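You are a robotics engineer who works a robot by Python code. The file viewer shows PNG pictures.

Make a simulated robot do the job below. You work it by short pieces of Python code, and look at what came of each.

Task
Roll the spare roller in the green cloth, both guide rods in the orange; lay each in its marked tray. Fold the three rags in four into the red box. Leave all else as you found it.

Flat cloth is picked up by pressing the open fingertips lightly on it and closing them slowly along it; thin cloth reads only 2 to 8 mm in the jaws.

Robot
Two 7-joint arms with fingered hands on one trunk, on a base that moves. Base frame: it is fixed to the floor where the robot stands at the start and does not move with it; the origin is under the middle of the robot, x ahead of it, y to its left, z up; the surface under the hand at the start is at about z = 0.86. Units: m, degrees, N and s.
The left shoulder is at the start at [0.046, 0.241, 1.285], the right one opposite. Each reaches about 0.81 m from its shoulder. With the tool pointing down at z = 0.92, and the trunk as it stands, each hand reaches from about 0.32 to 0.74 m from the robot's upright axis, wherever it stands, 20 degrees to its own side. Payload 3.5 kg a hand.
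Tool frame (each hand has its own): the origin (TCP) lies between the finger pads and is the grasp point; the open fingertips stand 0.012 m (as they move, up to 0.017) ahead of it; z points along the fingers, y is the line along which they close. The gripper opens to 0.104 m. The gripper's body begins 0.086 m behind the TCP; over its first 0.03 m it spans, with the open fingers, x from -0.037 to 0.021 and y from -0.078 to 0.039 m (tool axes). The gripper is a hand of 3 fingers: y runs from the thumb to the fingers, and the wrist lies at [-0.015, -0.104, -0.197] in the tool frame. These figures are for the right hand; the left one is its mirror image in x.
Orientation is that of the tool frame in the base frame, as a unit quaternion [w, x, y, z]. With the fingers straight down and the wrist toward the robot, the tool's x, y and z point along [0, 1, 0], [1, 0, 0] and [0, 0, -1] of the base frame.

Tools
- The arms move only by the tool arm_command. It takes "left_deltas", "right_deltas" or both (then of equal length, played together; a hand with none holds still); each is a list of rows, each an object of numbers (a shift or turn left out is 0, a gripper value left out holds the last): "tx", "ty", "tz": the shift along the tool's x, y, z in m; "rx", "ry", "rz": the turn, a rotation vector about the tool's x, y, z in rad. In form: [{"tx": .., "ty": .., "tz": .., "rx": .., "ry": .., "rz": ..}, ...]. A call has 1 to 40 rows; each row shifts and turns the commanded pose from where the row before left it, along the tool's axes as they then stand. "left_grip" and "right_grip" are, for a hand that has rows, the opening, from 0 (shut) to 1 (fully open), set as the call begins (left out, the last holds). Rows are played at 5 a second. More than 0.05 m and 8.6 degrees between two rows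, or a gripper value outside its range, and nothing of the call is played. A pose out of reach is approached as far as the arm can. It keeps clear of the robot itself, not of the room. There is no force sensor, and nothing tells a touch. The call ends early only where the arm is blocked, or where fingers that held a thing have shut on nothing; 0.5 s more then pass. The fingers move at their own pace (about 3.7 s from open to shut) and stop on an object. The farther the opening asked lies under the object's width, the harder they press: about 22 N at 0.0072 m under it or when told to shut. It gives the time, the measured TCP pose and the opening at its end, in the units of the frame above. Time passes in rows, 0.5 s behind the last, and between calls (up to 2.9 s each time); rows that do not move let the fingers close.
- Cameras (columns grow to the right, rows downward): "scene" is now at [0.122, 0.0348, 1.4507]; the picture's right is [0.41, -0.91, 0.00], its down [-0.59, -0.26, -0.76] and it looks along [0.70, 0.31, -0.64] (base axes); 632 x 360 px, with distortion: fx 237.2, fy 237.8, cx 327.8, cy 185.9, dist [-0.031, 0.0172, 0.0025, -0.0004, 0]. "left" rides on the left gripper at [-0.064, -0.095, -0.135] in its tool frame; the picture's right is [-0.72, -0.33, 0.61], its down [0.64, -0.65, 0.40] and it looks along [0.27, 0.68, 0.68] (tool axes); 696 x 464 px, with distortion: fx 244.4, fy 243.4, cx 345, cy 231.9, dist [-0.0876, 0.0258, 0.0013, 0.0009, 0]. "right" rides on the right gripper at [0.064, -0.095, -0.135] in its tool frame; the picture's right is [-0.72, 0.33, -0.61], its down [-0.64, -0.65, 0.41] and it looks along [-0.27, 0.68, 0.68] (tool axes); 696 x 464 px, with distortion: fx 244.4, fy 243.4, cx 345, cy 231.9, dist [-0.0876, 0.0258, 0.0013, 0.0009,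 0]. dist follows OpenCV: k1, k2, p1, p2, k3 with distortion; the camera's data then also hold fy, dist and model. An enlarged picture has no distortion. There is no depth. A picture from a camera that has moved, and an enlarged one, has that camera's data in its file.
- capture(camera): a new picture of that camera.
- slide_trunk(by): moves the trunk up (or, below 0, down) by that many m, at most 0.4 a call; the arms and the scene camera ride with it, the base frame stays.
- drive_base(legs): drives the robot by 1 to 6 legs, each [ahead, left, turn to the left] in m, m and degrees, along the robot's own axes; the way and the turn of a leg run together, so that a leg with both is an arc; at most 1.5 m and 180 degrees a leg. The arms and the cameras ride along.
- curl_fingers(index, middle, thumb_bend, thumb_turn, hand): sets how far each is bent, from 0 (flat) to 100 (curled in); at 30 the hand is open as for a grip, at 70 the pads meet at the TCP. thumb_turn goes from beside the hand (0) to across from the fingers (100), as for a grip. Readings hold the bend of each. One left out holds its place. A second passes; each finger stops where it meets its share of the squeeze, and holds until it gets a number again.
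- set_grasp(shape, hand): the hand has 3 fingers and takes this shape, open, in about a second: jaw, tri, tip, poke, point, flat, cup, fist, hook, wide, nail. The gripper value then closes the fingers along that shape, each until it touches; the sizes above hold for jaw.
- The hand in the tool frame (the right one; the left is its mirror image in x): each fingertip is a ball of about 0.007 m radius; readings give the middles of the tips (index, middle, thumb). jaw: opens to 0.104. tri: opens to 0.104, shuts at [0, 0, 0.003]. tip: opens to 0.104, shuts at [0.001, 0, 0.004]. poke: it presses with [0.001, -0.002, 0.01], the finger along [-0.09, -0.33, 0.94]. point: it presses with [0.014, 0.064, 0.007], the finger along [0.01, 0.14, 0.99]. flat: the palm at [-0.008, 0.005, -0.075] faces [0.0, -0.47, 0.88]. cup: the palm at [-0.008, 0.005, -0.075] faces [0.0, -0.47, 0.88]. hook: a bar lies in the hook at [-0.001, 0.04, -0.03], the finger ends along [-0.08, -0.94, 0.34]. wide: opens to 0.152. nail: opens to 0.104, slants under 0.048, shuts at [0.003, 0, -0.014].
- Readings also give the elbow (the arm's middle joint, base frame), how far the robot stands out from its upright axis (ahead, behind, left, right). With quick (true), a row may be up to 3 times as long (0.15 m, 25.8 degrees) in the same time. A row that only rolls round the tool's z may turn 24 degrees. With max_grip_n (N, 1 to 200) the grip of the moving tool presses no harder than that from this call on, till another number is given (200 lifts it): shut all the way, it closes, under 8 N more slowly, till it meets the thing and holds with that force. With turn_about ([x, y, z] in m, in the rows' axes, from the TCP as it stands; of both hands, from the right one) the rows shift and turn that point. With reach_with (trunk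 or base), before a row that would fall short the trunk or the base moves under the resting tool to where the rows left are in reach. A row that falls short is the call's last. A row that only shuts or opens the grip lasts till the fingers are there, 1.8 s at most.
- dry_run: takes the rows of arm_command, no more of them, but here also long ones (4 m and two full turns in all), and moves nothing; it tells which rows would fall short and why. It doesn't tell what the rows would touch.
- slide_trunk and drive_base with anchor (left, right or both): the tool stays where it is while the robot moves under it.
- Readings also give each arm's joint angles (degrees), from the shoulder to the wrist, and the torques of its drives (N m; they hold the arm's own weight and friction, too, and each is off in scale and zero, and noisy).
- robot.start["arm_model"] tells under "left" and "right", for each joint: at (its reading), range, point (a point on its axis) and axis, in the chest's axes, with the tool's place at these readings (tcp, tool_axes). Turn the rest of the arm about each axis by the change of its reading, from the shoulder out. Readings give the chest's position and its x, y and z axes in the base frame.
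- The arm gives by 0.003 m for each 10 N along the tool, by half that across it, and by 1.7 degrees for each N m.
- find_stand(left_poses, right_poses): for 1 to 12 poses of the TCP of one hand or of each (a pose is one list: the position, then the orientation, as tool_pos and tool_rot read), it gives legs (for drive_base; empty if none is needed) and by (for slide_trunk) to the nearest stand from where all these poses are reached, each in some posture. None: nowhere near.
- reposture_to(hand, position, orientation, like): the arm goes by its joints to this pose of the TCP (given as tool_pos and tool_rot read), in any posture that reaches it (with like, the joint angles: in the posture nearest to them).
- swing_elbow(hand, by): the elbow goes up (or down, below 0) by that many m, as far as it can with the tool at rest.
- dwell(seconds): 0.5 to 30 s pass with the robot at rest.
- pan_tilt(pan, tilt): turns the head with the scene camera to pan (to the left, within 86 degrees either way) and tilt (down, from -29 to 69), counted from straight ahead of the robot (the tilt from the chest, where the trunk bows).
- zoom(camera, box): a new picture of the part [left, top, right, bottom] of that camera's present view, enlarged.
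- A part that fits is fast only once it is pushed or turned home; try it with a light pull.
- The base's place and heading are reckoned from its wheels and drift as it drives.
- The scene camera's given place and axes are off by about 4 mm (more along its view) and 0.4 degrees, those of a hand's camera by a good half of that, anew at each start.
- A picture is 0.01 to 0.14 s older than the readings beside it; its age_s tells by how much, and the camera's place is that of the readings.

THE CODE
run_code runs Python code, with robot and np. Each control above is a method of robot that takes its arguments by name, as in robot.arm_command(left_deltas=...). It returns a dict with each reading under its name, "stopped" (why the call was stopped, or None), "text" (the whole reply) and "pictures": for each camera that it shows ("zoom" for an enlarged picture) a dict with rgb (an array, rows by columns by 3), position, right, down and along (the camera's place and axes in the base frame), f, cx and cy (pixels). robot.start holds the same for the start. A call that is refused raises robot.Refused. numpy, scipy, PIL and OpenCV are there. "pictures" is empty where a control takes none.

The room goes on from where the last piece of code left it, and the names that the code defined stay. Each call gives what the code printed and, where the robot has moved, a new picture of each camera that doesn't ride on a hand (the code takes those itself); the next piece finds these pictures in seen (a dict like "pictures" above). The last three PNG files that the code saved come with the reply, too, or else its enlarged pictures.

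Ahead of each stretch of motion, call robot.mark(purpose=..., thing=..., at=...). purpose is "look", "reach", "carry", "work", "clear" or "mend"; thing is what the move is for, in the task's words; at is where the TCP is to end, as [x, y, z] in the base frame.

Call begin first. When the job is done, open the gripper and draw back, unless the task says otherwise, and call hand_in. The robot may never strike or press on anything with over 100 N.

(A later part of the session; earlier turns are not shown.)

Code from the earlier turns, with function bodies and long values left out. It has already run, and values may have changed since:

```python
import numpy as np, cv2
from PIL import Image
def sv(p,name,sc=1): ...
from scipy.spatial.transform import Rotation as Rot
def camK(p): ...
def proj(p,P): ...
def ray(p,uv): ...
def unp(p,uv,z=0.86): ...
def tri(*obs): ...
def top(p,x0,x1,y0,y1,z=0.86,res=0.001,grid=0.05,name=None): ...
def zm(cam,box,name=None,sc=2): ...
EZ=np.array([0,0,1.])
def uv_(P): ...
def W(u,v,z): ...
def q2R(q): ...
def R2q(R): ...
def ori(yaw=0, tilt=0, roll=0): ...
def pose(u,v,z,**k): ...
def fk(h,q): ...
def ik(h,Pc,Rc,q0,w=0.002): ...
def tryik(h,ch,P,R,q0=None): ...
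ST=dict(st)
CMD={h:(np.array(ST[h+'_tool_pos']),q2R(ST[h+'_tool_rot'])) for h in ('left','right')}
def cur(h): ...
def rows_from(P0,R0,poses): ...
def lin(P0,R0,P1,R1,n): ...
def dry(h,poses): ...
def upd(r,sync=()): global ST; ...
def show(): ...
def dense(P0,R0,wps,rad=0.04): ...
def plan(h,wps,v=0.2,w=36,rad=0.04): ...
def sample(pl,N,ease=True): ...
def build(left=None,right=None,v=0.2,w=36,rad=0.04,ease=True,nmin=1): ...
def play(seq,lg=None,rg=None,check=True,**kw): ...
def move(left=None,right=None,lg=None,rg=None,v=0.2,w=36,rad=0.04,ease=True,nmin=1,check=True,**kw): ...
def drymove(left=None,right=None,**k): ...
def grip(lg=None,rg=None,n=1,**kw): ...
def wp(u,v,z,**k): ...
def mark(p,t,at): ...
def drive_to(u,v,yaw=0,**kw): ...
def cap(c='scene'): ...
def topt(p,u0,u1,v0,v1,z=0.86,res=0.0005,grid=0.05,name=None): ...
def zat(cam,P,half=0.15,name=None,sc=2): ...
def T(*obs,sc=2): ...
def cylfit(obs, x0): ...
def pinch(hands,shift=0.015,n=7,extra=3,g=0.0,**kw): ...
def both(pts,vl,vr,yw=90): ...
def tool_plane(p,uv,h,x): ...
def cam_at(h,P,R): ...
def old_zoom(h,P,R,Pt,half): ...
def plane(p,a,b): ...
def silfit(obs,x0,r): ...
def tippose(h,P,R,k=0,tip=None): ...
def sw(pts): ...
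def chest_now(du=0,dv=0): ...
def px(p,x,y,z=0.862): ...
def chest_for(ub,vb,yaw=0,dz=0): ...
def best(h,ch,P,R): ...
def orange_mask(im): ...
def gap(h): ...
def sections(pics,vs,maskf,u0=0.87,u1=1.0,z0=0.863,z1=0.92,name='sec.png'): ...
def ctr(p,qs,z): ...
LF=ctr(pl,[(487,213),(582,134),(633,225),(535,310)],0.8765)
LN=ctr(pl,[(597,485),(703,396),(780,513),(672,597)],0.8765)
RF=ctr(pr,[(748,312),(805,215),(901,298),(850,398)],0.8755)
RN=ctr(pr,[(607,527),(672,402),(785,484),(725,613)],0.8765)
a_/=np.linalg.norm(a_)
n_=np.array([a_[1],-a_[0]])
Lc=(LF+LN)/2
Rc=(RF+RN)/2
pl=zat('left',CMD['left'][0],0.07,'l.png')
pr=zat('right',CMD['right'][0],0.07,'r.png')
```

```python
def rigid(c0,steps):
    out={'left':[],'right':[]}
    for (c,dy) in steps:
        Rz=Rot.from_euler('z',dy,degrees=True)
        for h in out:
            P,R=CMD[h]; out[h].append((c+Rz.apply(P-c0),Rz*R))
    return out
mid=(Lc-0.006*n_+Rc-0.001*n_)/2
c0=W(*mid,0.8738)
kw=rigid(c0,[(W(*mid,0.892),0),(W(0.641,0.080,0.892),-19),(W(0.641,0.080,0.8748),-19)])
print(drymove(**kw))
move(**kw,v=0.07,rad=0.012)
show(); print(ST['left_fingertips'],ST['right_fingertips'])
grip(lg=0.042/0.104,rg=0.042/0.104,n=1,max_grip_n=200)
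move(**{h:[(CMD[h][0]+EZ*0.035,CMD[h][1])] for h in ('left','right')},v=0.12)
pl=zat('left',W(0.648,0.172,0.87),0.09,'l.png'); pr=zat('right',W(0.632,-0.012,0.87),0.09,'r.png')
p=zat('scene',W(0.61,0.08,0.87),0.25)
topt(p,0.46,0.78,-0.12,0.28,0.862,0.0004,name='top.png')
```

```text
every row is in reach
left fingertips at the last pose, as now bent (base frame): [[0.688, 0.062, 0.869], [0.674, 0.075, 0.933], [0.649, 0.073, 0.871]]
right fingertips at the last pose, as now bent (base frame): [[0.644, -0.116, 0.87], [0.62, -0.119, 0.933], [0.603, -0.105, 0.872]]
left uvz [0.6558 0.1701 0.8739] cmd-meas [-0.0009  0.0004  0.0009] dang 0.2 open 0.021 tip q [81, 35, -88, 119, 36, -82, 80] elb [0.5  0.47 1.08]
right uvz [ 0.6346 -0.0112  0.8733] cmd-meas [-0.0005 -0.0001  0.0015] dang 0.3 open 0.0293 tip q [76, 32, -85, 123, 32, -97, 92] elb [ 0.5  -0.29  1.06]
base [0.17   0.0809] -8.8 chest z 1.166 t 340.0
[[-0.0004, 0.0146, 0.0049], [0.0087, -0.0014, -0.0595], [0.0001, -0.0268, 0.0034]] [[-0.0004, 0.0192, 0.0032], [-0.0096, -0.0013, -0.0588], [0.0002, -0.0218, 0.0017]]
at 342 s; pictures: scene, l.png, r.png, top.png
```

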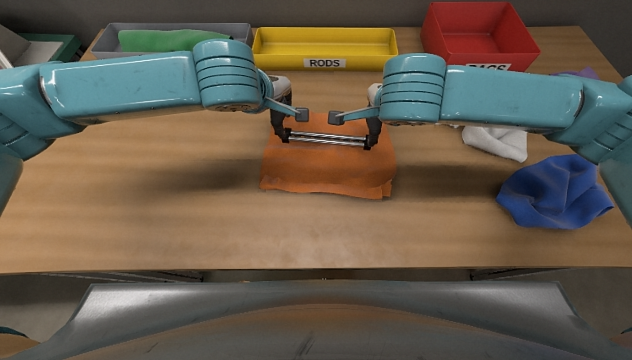

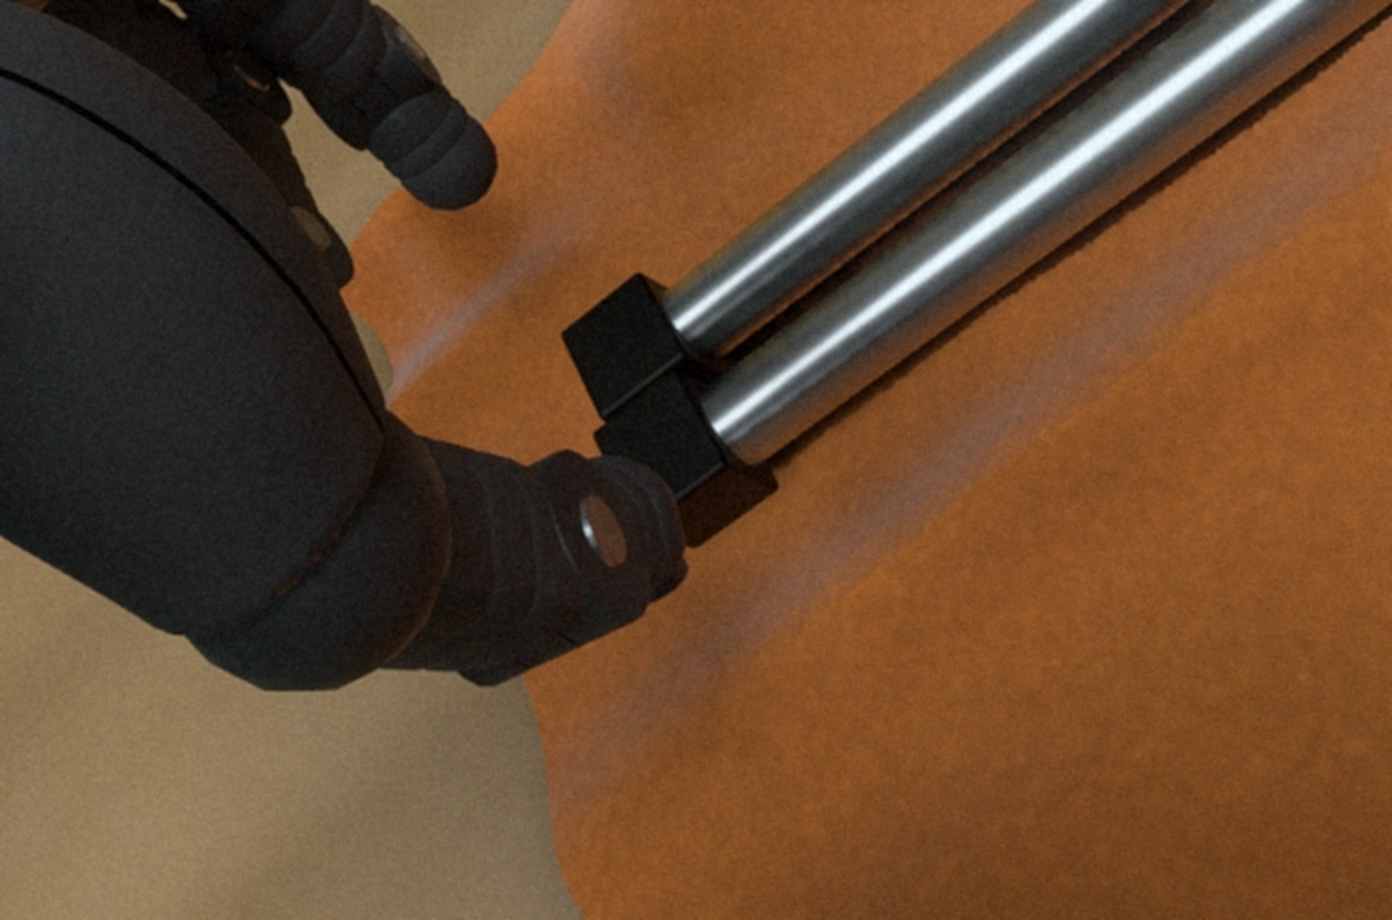

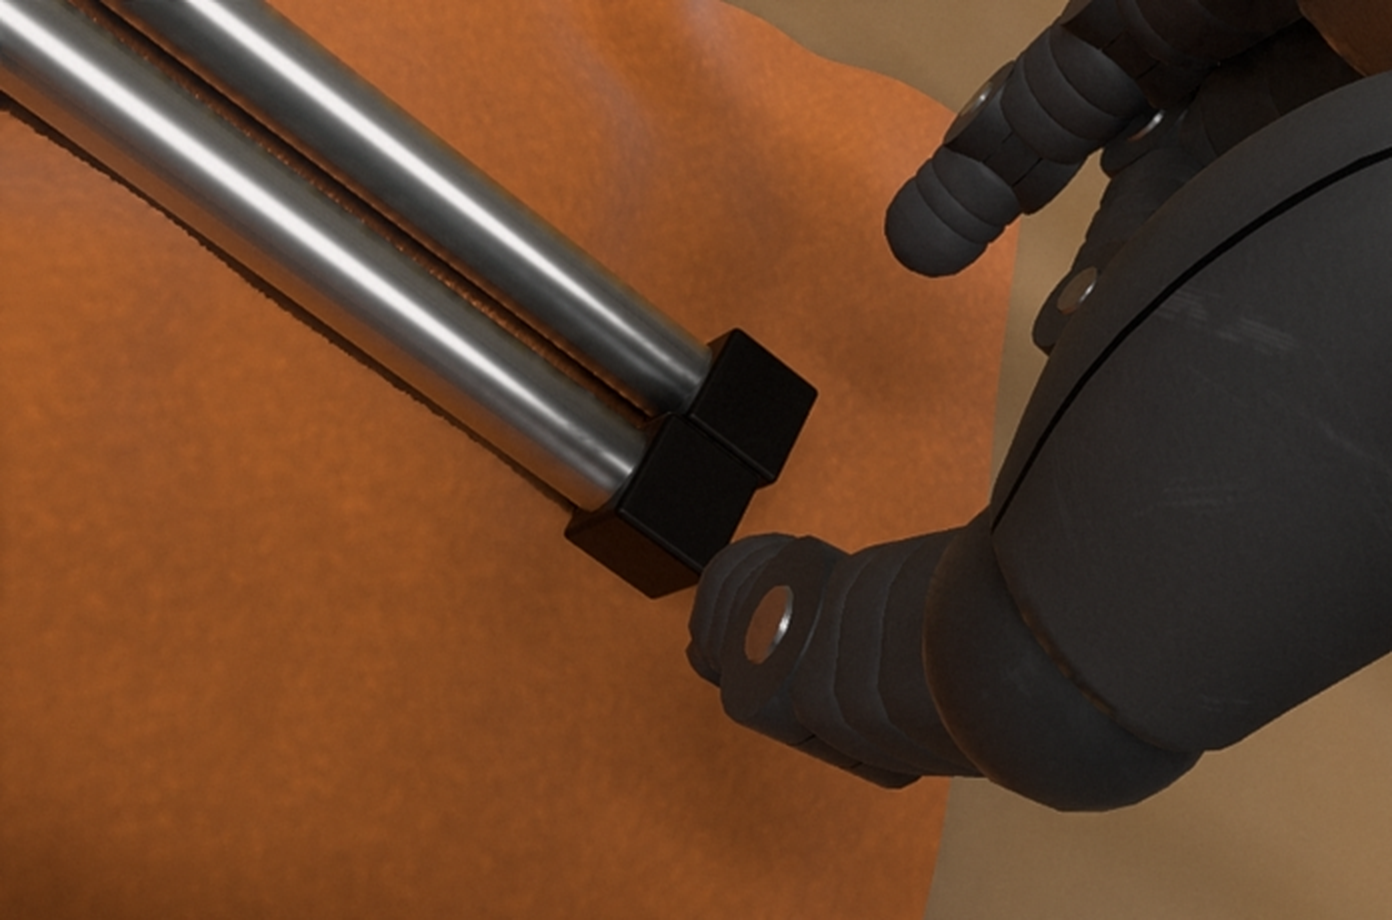

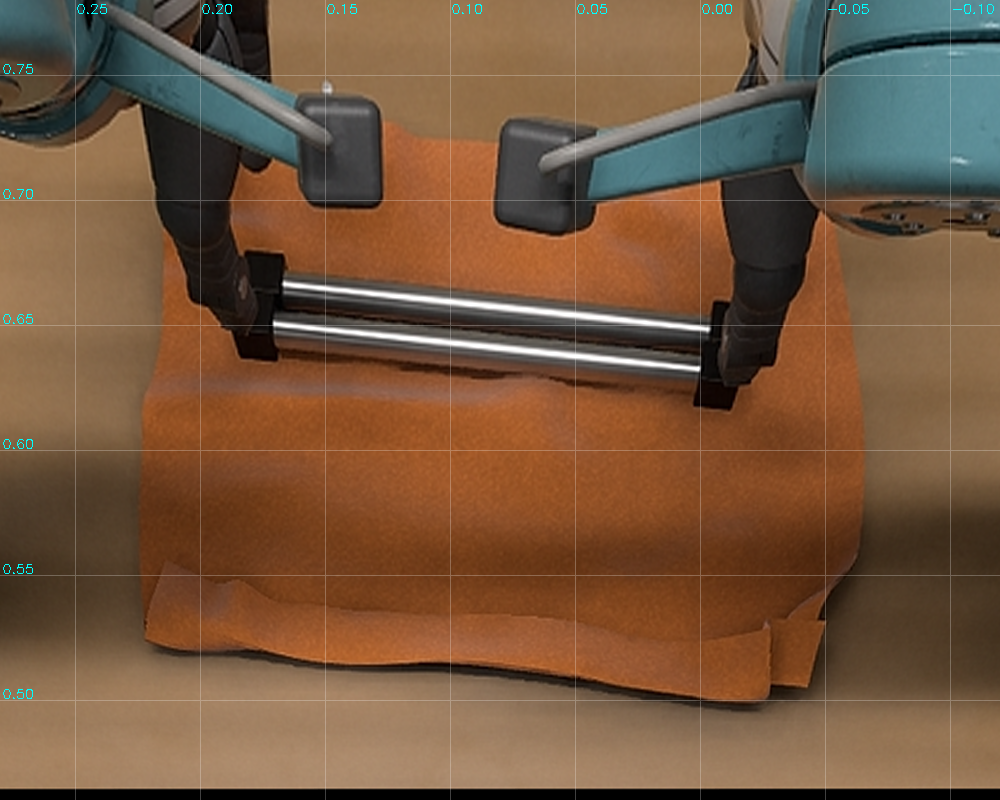

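```python
RODS=dict(LF=ctr(pl,[(562,337),(638,273),(688,357),(603,418)],0.8765),LN=ctr(pl,[(595,435),(678,372),(728,466),(645,520)],0.8765),RF=ctr(pr,[(690,412),(737,329),(818,392),(773,480)],0.8765),RN=ctr(pr,[(620,510),(672,413),(757,485),(705,575)],0.8765)); print(RODS)
mark('mend','orange cloth',W(0.727,0.18,0.870))
upd(robot.set_grasp(shape='jaw',hand='left')); upd(robot.set_grasp(shape='jaw',hand='right'))
kw=dict(left=[wp(0.69,0.19,0.925,yaw=-50),wp(0.725,0.182,0.90,yaw=-95)],right=[wp(0.67,-0.025,0.925,yaw=40),wp(0.71,-0.018,0.90,yaw=85)])
print(drymove(**kw))
move(**kw,lg=0.032/0.104,rg=0.032/0.104,w=40,nmin=13)
show()
pl=cap('left'); pr=cap('right')
a=topt(pl,0.65,0.77,0.13,0.25,0.862,0.0002,grid=0.02); b=topt(pr,0.64,0.76,-0.09,0.03,0.862,0.0002,grid=0.02)
Image.fromarray(np.hstack([a[:600],b[:600]])).save('lr.png')
p=zat('scene',W(0.68,0.08,0.87),0.2)
topt(p,0.58,0.78,-0.12,0.28,0.862,0.0004,name='top.png')
```

```text
{'LF': array([0.662575, 0.169275]), 'LN': array([0.646875, 0.172725]), 'RF': array([ 0.637675, -0.012475]), 'RN': array([ 0.6216  , -0.008375])}
every row is in reach
left fingertips at the last pose, as now bent (base frame): [[0.725, 0.01, 0.896], [0.741, 0.006, 0.895], [0.759, 0.123, 0.897]]
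right fingertips at the last pose, as now bent (base frame): [[0.706, -0.073, 0.897], [0.723, -0.076, 0.896], [0.684, -0.187, 0.898]]
left uvz [0.7248 0.181  0.8995] cmd-meas [0.0002 0.001  0.0005] dang 0.4 open 0.0322 jaw q [86, 28, -79, 69, 110, -70, -61] elb [0.52 0.44 1.1 ]
right uvz [ 0.7098 -0.0178  0.9002] cmd-meas [ 0.0002 -0.0002 -0.0002] dang 0.2 open 0.031 jaw q [84, 34, -78, 82, 102, -63, -45] elb [ 0.5  -0.31  1.1 ]
base [0.1699 0.0809] -8.8 chest z 1.1676 t 347.6
at 348 s; pictures: scene, lr.png, top.png
```

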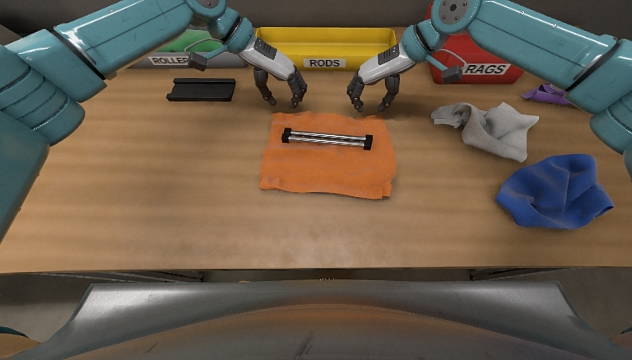

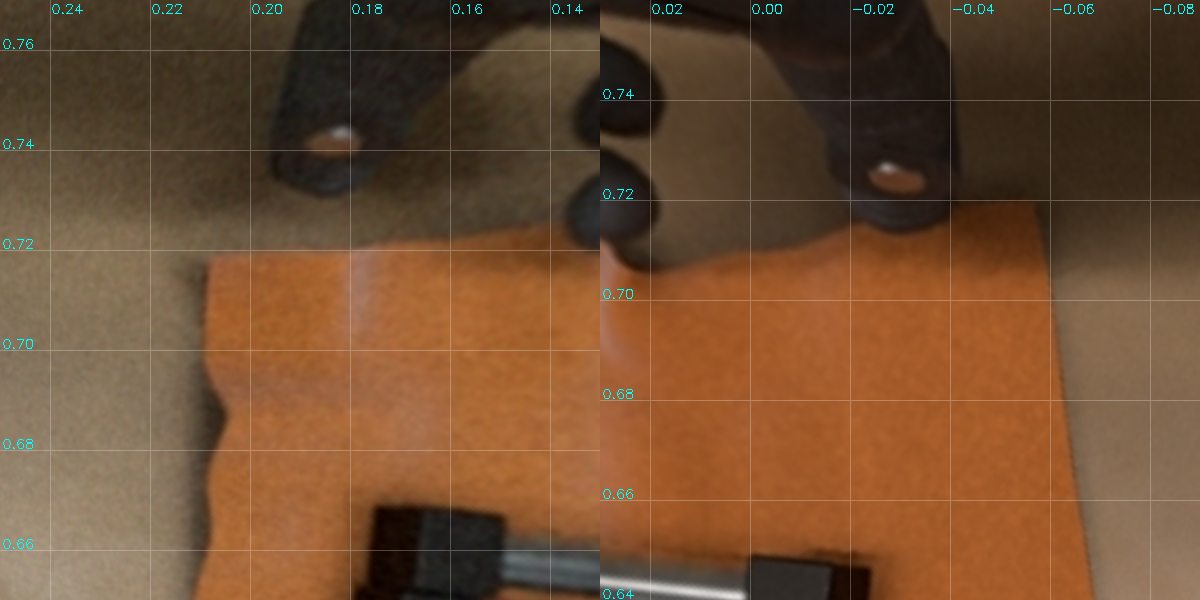

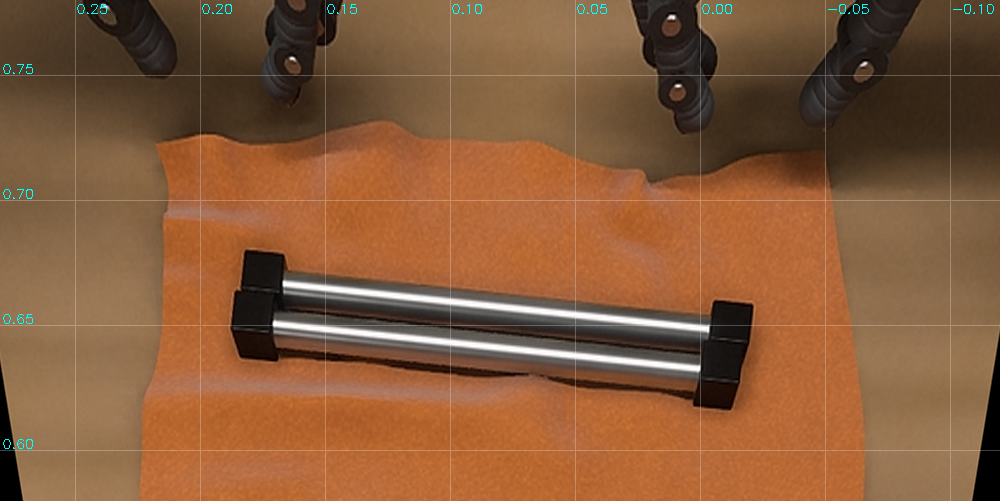

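```python
move(left=[wp(0.711,0.182,0.885,yaw=-90),wp(0.711,0.182,0.870,yaw=-90)],right=[wp(0.707,-0.028,0.885,yaw=90),wp(0.707,-0.028,0.870,yaw=90)],v=0.07,rad=0.008)
print(gap('left'),gap('right'))
pinch(['left','right'],0.011,n=6,extra=2)
print(ST['left_fingertips'],ST['right_fingertips'])
move(left=[wp(0.703,0.173,0.888,yaw=-90,roll=8),wp(0.682,0.173,0.905,yaw=-90,roll=18)],right=[wp(0.698,-0.019,0.892,yaw=90,roll=-8),wp(0.668,-0.019,0.913,yaw=90,roll=-18)],v=0.08,rad=0.015)
show()
ps=zat('scene',W(0.66,0.08,0.88),0.2,'z.png')
pl=zat('left',CMD['left'][0],0.08,'l.png'); pr=zat('right',CMD['right'][0],0.08,'r.png')
```

```text
-0.0020000000000000018 -0.0023999999999999577
[[-0.0061, 0.0006, 0.0041], [0.0113, 0.0014, 0.0028], [0.0003, -0.0102, 0.0036]] [[0.0047, -0.0023, 0.0029], [-0.0115, 0.0014, 0.0026], [-0.0031, -0.0048, 0.0024]]
left uvz [0.6827 0.1733 0.9044] cmd-meas [-0.0007 -0.0003  0.0006] dang 0.4 open 0.0 jaw q [85, 43, -84, 105, 85, -49, -37] elb [0.48 0.51 1.11]
right uvz [ 0.6686 -0.0198  0.9128] cmd-meas [-0.0006  0.0008  0.0002] dang 0.2 open 0.0 jaw q [83, 46, -80, 110, 83, -51, -35] elb [ 0.47 -0.36  1.1 ]
base [0.17   0.0809] -8.8 chest z 1.166 t 353.1
at 353 s; pictures: scene, z.png, l.png, r.png
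```

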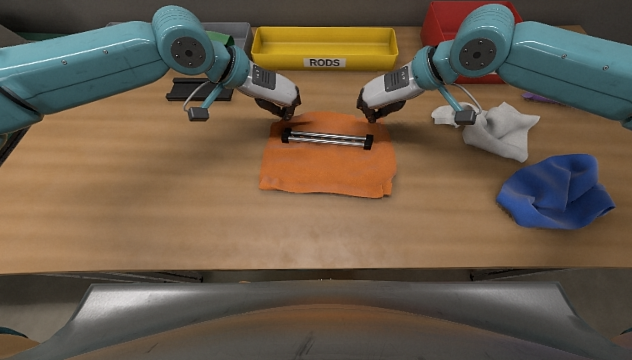

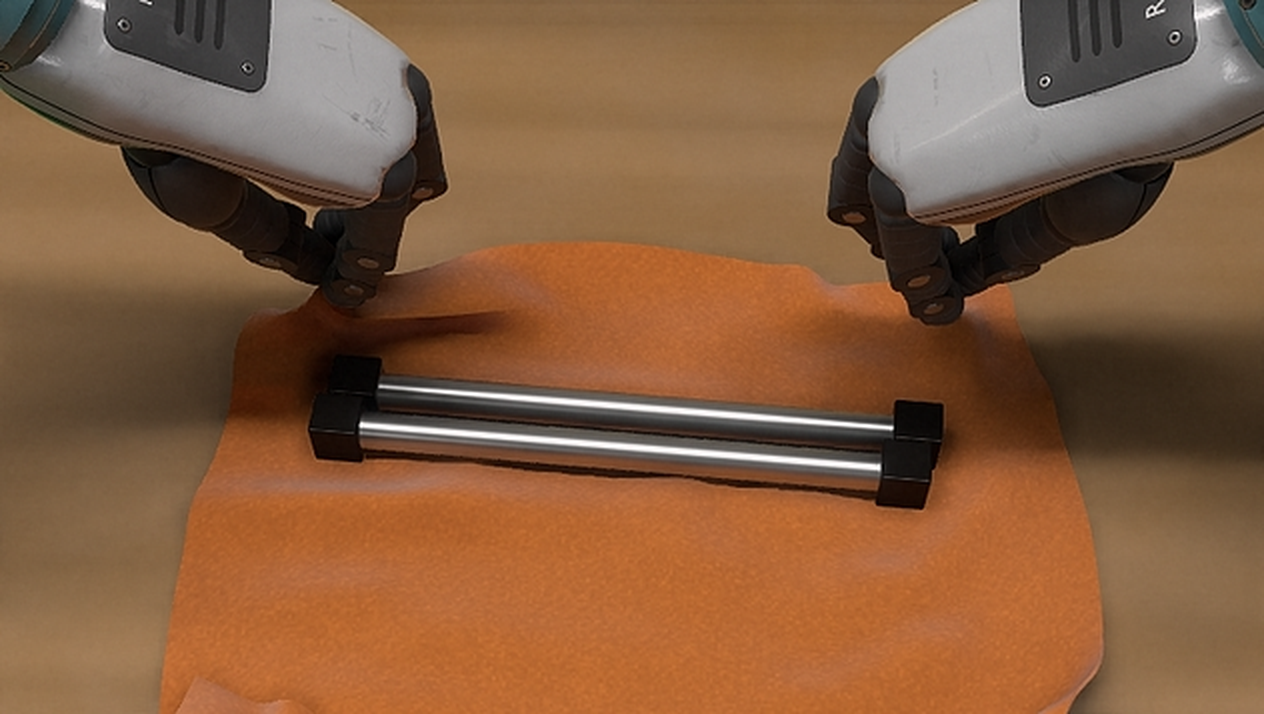

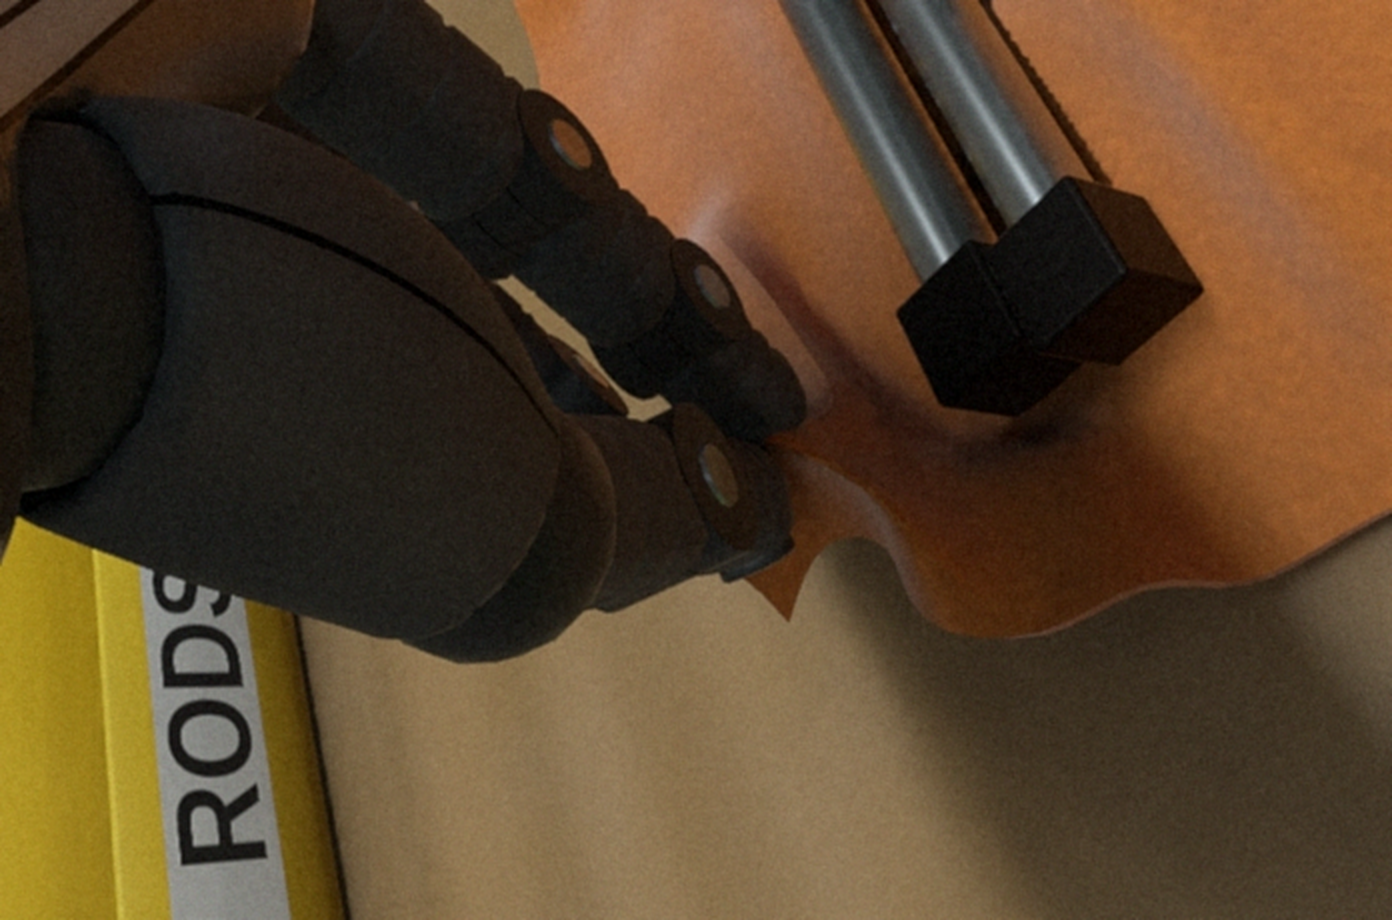

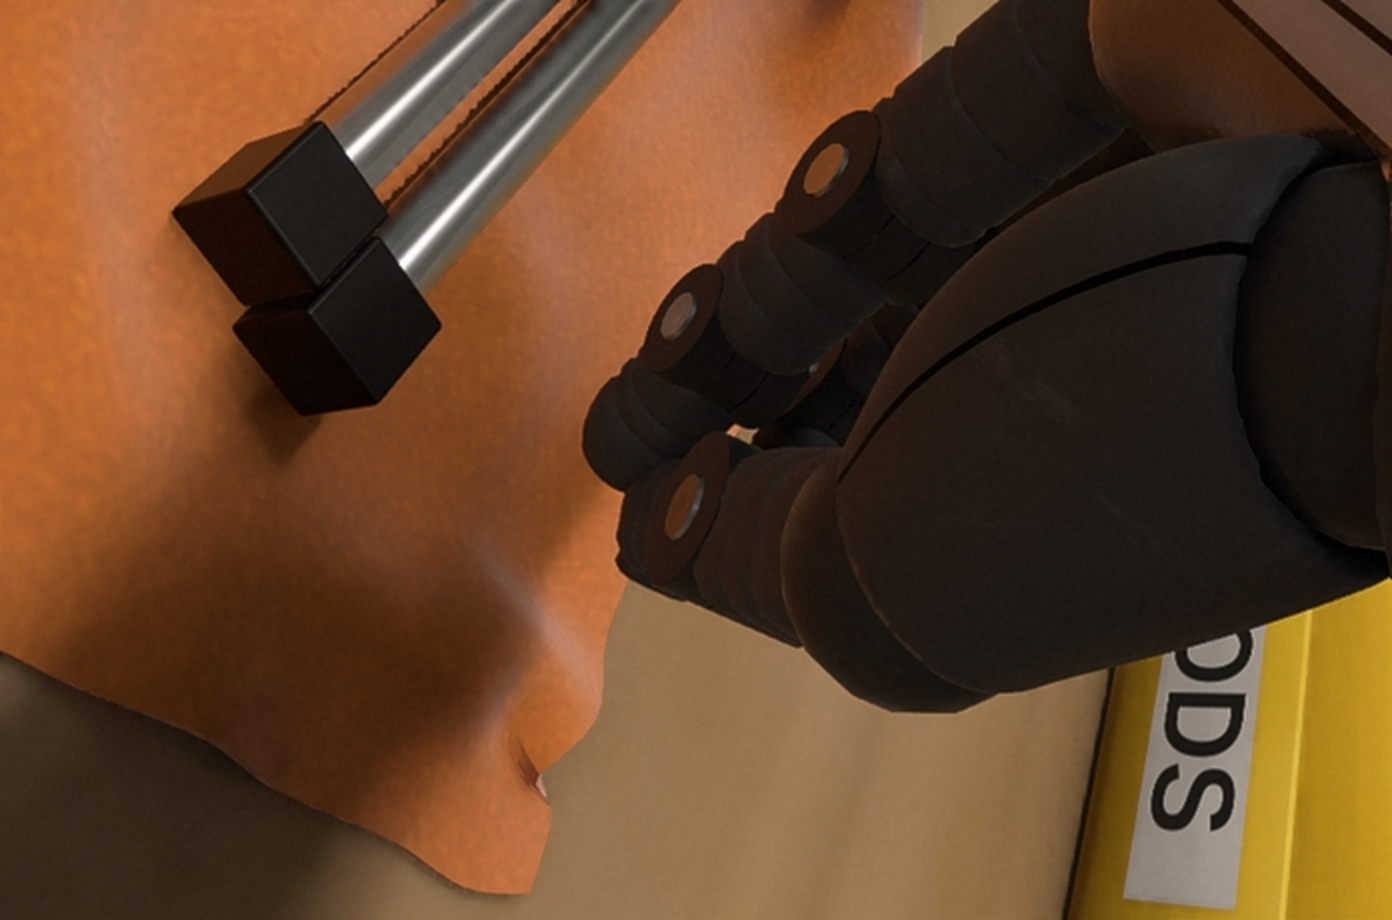

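```python
topt(pr,0.65,0.75,-0.08,0.02,0.862,0.00015,grid=0.01,name='top.png')
```

```text
at 353 s; pictures: top.png
```

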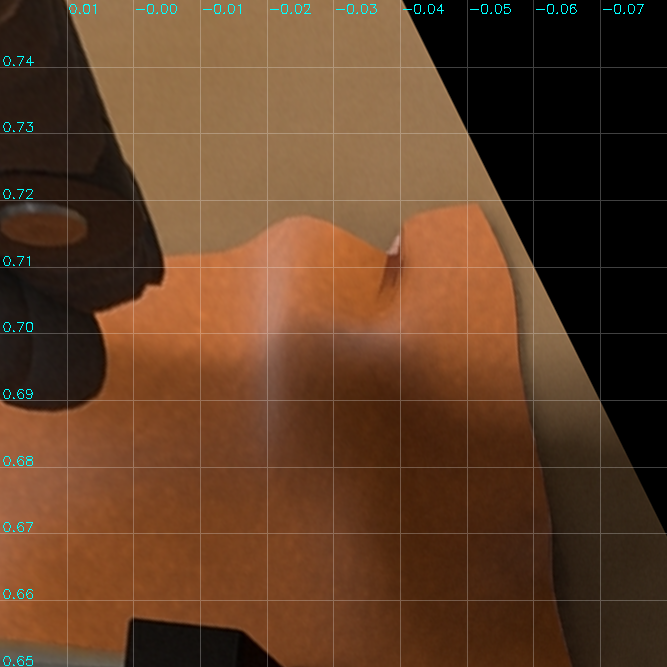

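```python
def held(h):
    f=np.array(ST[h+'_fingertips']); return round(float(np.linalg.norm(f[0]-f[2])),4), round(float(f[0][1]-f[2][1]),4), round(float(f[1][1]-f[2][1]),4)
move(right=[wp(0.698,-0.026,0.892,yaw=90),wp(0.698,-0.026,0.870,yaw=90)],rg=0.038/0.104,v=0.06,rad=0.008,nmin=9)
print(gap('right'),ST['right_opening'])
pinch(['right'],0.012,n=7,extra=2)
print(held('right'),held('left'))
pr=zat('right',CMD['right'][0],0.06,'r.png'); zat('left',CMD['right'][0],0.05,'l.png')
```

```text
-0.0021999999999999797 0.037
(0.0163, 0.0141, 0.0127) (0.0125, 0.0095, 0.0066)
at 359 s; pictures: scene, r.png, l.png
```

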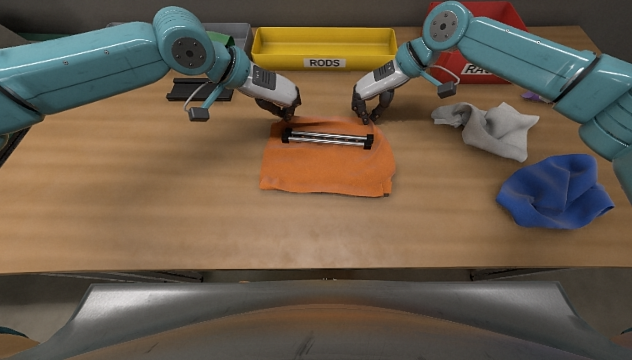

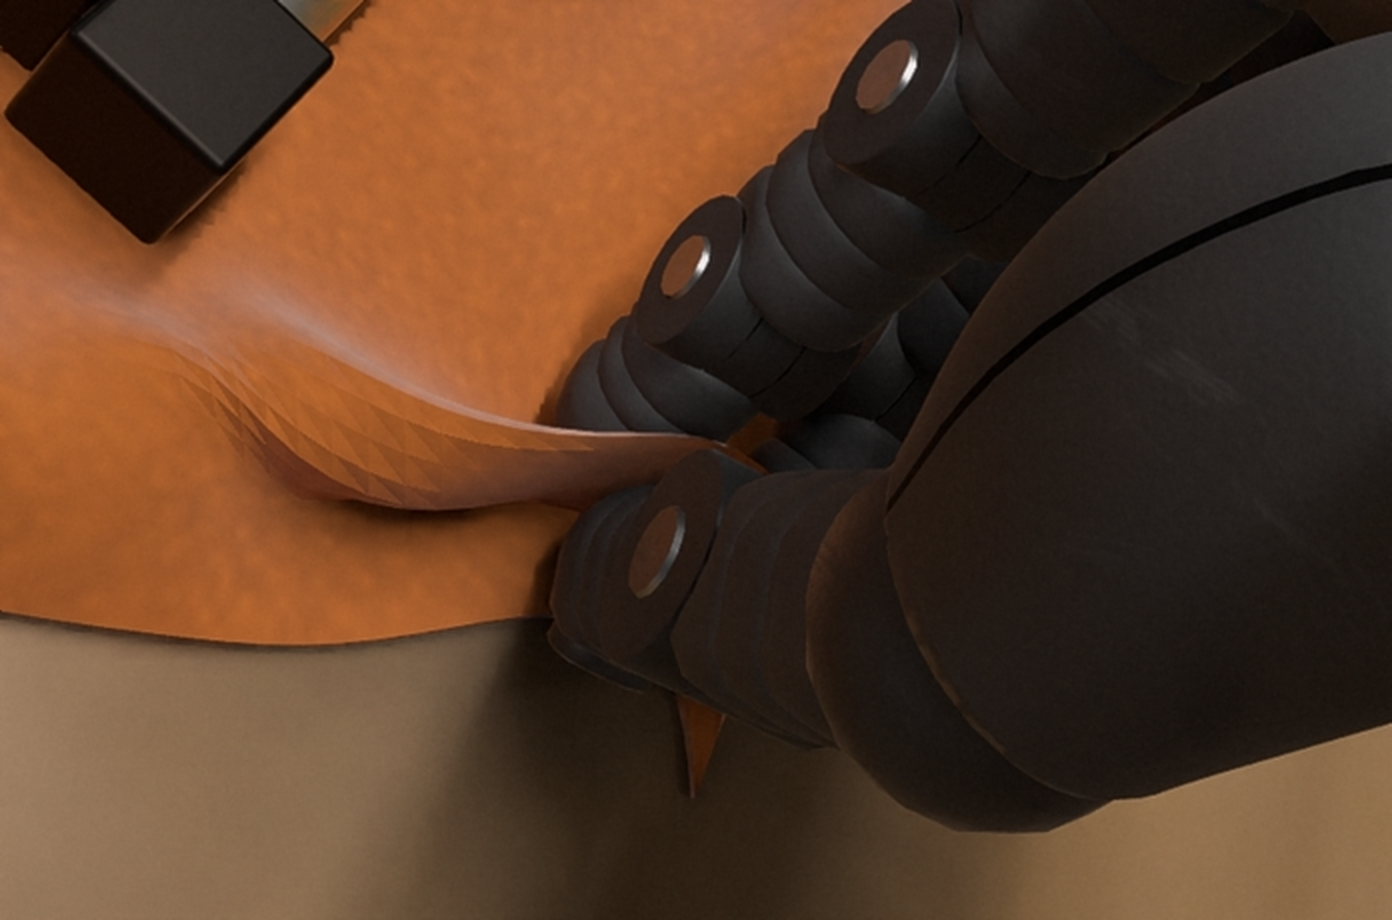

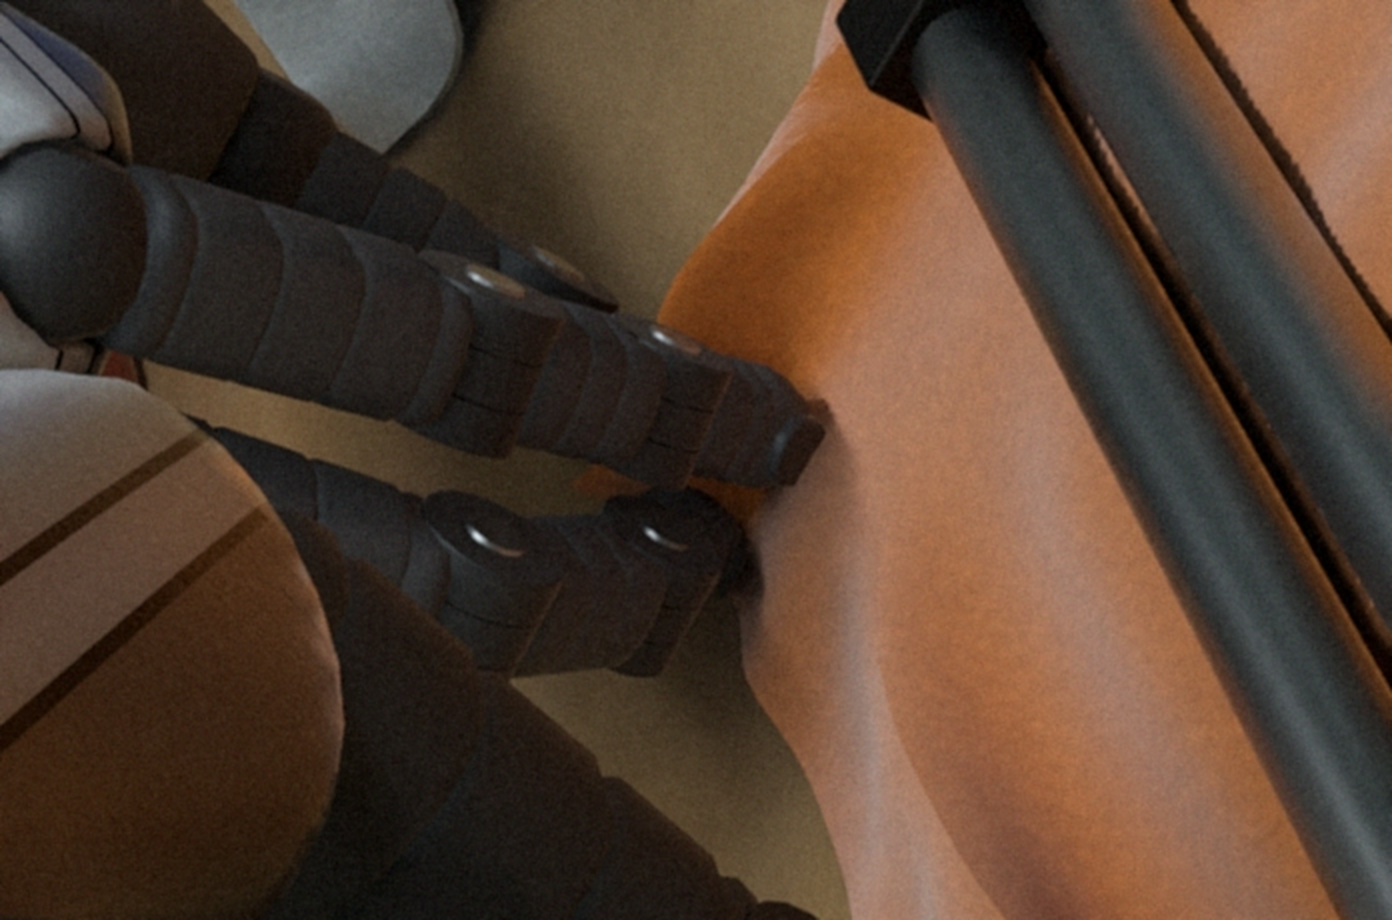

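```python
L=[wp(0.672,0.173,0.906,yaw=-90,roll=24),wp(0.652,0.174,0.904,yaw=-90,roll=35),wp(0.626,0.175,0.893,yaw=-90,roll=45)]
R=[wp(0.688,-0.016,0.89,yaw=90,roll=-8),wp(0.66,-0.017,0.908,yaw=90,roll=-20),wp(0.63,-0.017,0.905,yaw=90,roll=-35),wp(0.603,-0.016,0.892,yaw=90,roll=-45)]
print(drymove(left=L,right=R))
move(left=L,right=R,v=0.08,rad=0.015)
show(); print(held('right'),held('left'))
ps=zat('scene',W(0.64,0.08,0.88),0.2,'z.png')
pl=zat('left',CMD['left'][0],0.09,'l.png'); pr=zat('right',CMD['right'][0],0.09,'r.png')
```

```text
every row is in reach
left fingertips at the last pose, as now bent (base frame): [[0.644, 0.072, 0.885], [0.657, 0.073, 0.899], [0.651, 0.08, 0.892]]
right fingertips at the last pose, as now bent (base frame): [[0.592, -0.108, 0.884], [0.603, -0.111, 0.896], [0.594, -0.12, 0.889]]
left uvz [0.6271 0.1748 0.8932] cmd-meas [-0.0011  0.0002 -0.0002] dang 0.2 open 0.0 jaw q [67, 54, -83, 134, 25, -45, -10] elb [0.42 0.55 1.06]
right uvz [ 0.6032 -0.0163  0.8929] cmd-meas [-0.0002  0.0003 -0.0009] dang 0.3 open 0.0 jaw q [64, 56, -83, 139, 21, -47, -8] elb [ 0.41 -0.39  1.06]
base [0.17   0.0809] -8.8 chest z 1.1668 t 360.9
(0.0138, 0.0104, 0.0101) (0.0115, 0.0086, 0.0057)
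at 362 s; pictures: scene, z.png, l.png, r.png
```

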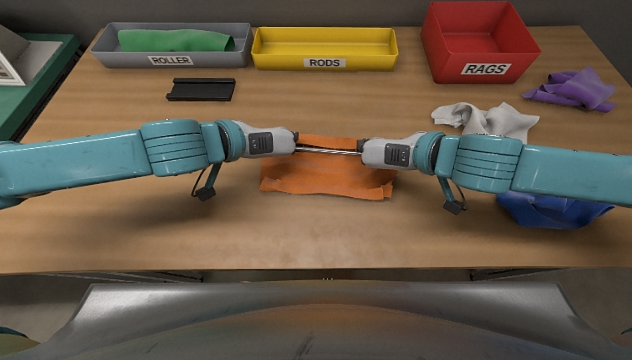

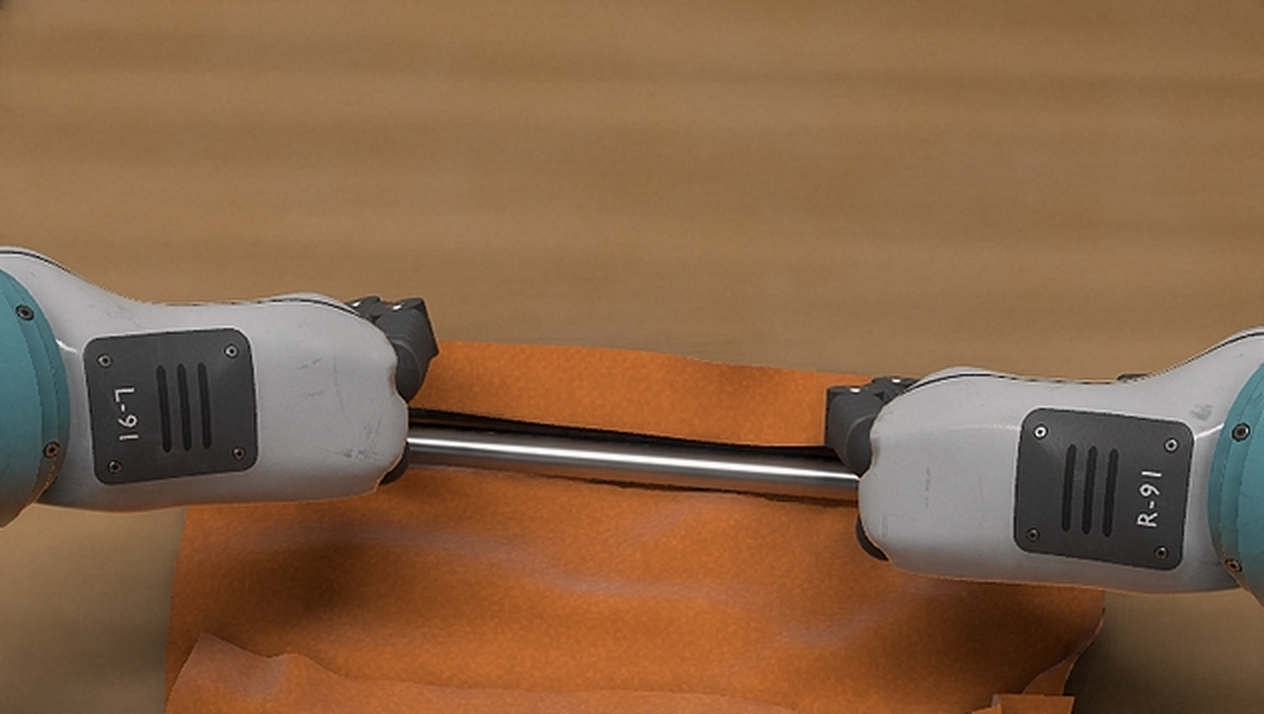

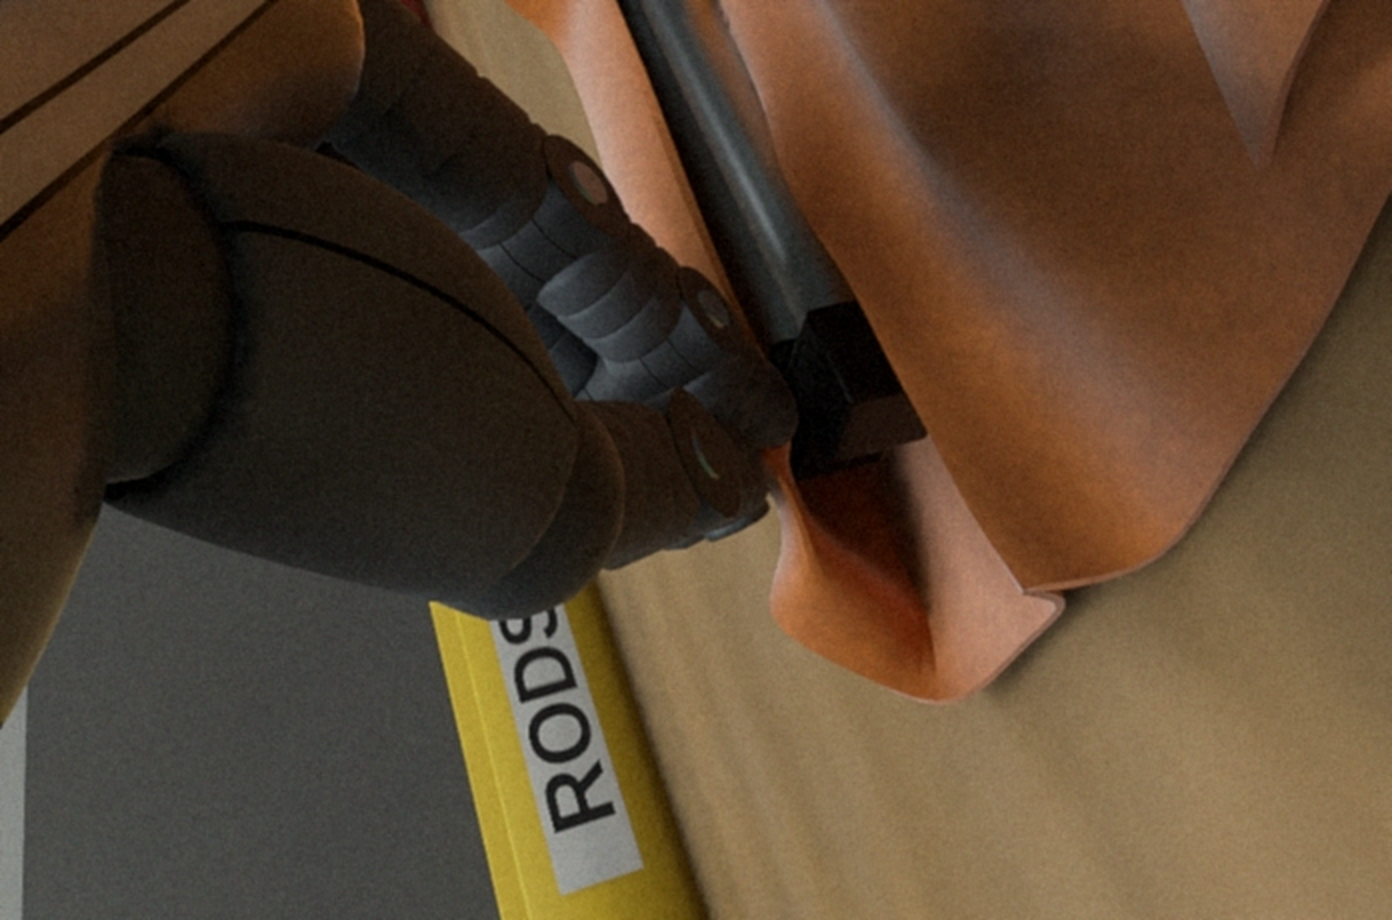

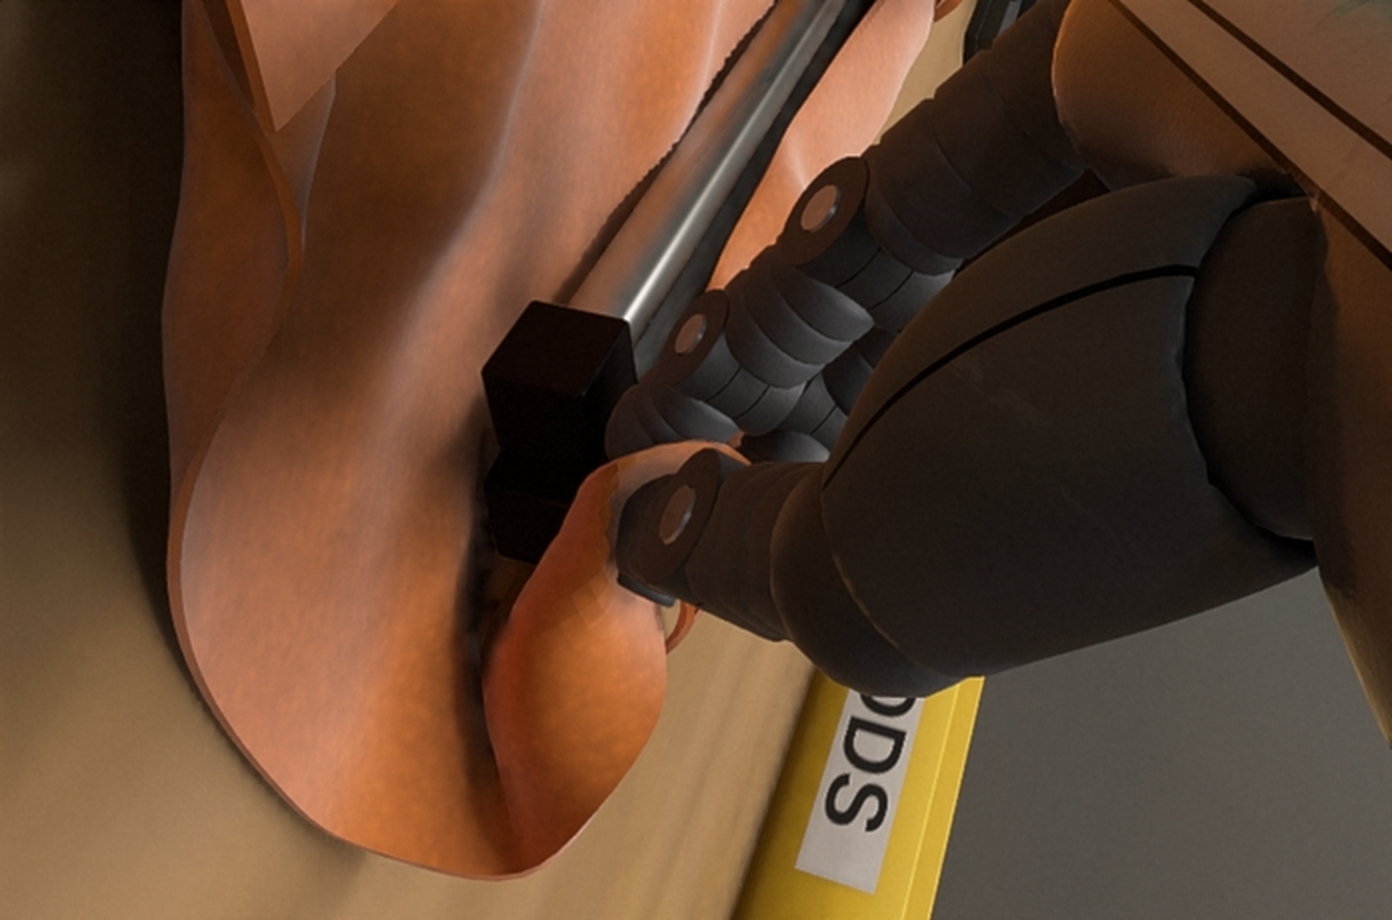

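```python
for q,z in [((420,445),0.872),((850,472),0.872),((450,343),0.88),((820,378),0.88),((450,412),0.879),((815,446),0.879)]: print(q,px(ps,*q,z=z))
print('R near cube',px(pr,482,372,z=0.8615),px(pr,535,302,z=0.8615),px(pr,627,320,z=0.8765))
print('L near cube',px(pl,808,312,z=0.8765),px(pl,852,402,z=0.8765))
for h in ('left','right'):
    P,R=cur(h); print(h,[uv_(P+R.apply(f)).round(4) for f in ST[h+'_fingertips']])
```

```text
(420, 445) [0.6139 0.1484 0.872 ]
(850, 472) [0.6037 0.0122 0.872 ]
(450, 343) [0.648  0.1397 0.88  ]
(820, 378) [0.6341 0.021  0.88  ]
(450, 412) [0.6216 0.1385 0.879 ]
(815, 446) [0.6087 0.0237 0.879 ]
R near cube [ 0.5929 -0.0189  0.8615] [ 0.5949 -0.0033  0.8615] [ 0.5942 -0.0036  0.8765]
L near cube [0.609  0.168  0.8765] [0.6105 0.1827 0.8765]
left [array([0.626 , 0.1715, 0.8862]), array([0.6392, 0.1744, 0.9   ]), array([0.6302, 0.1801, 0.8926])]
right [array([ 0.6007, -0.0136,  0.8844]), array([ 0.6127, -0.014 ,  0.8972]), array([ 0.6065, -0.024 ,  0.8912])]
at 362 s; pictures: none, as the robot has not moved
```

```python
move(left=[wp(0.624,0.175,0.906,yaw=-90,roll=45)],right=[wp(0.603,-0.016,0.912,yaw=90,roll=-45)],v=0.06)
grip(lg=0.2,rg=0.2,n=1)
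L=[wp(0.60,0.178,0.908,yaw=-90,roll=36),wp(0.575,0.185,0.925,yaw=-90,roll=20),wp(0.555,0.19,0.93,yaw=-90,roll=0)]
R=[wp(0.58,-0.019,0.912,yaw=90,roll=-30),wp(0.555,-0.025,0.928,yaw=90,roll=-15),wp(0.535,-0.03,0.93,yaw=90,roll=0)]
print(drymove(left=L,right=R))
move(left=L,right=R,v=0.1,rad=0.015)
show()
ps=zat('scene',W(0.60,0.08,0.88),0.2,'z.png')
pl=zat('left',W(0.60,0.19,0.87),0.09,'l.png'); pr=zat('right',W(0.58,-0.03,0.87),0.09,'r.png')
```

```text
every row is in reach
left fingertips at the last pose, as now bent (base frame): [[0.57, 0.084, 0.925], [0.587, 0.081, 0.925], [0.582, 0.119, 0.926]]
right fingertips at the last pose, as now bent (base frame): [[0.52, -0.096, 0.926], [0.537, -0.099, 0.926], [0.521, -0.132, 0.927]]
left uvz [0.5555 0.1899 0.9297] cmd-meas [-0.0005  0.0001  0.0003] dang 0.2 open 0.0202 jaw q [85, 53, -81, 123, 96, -58, -25] elb [0.45 0.54 1.12]
right uvz [ 0.5355 -0.0307  0.9297] cmd-meas [-0.0005  0.0007  0.0003] dang 0.1 open 0.021 jaw q [84, 55, -80, 128, 94, -58, -22] elb [ 0.44 -0.39  1.12]
base [0.17   0.0809] -8.8 chest z 1.1671 t 366.6
at 367 s; pictures: scene, z.png, l.png, r.png
```

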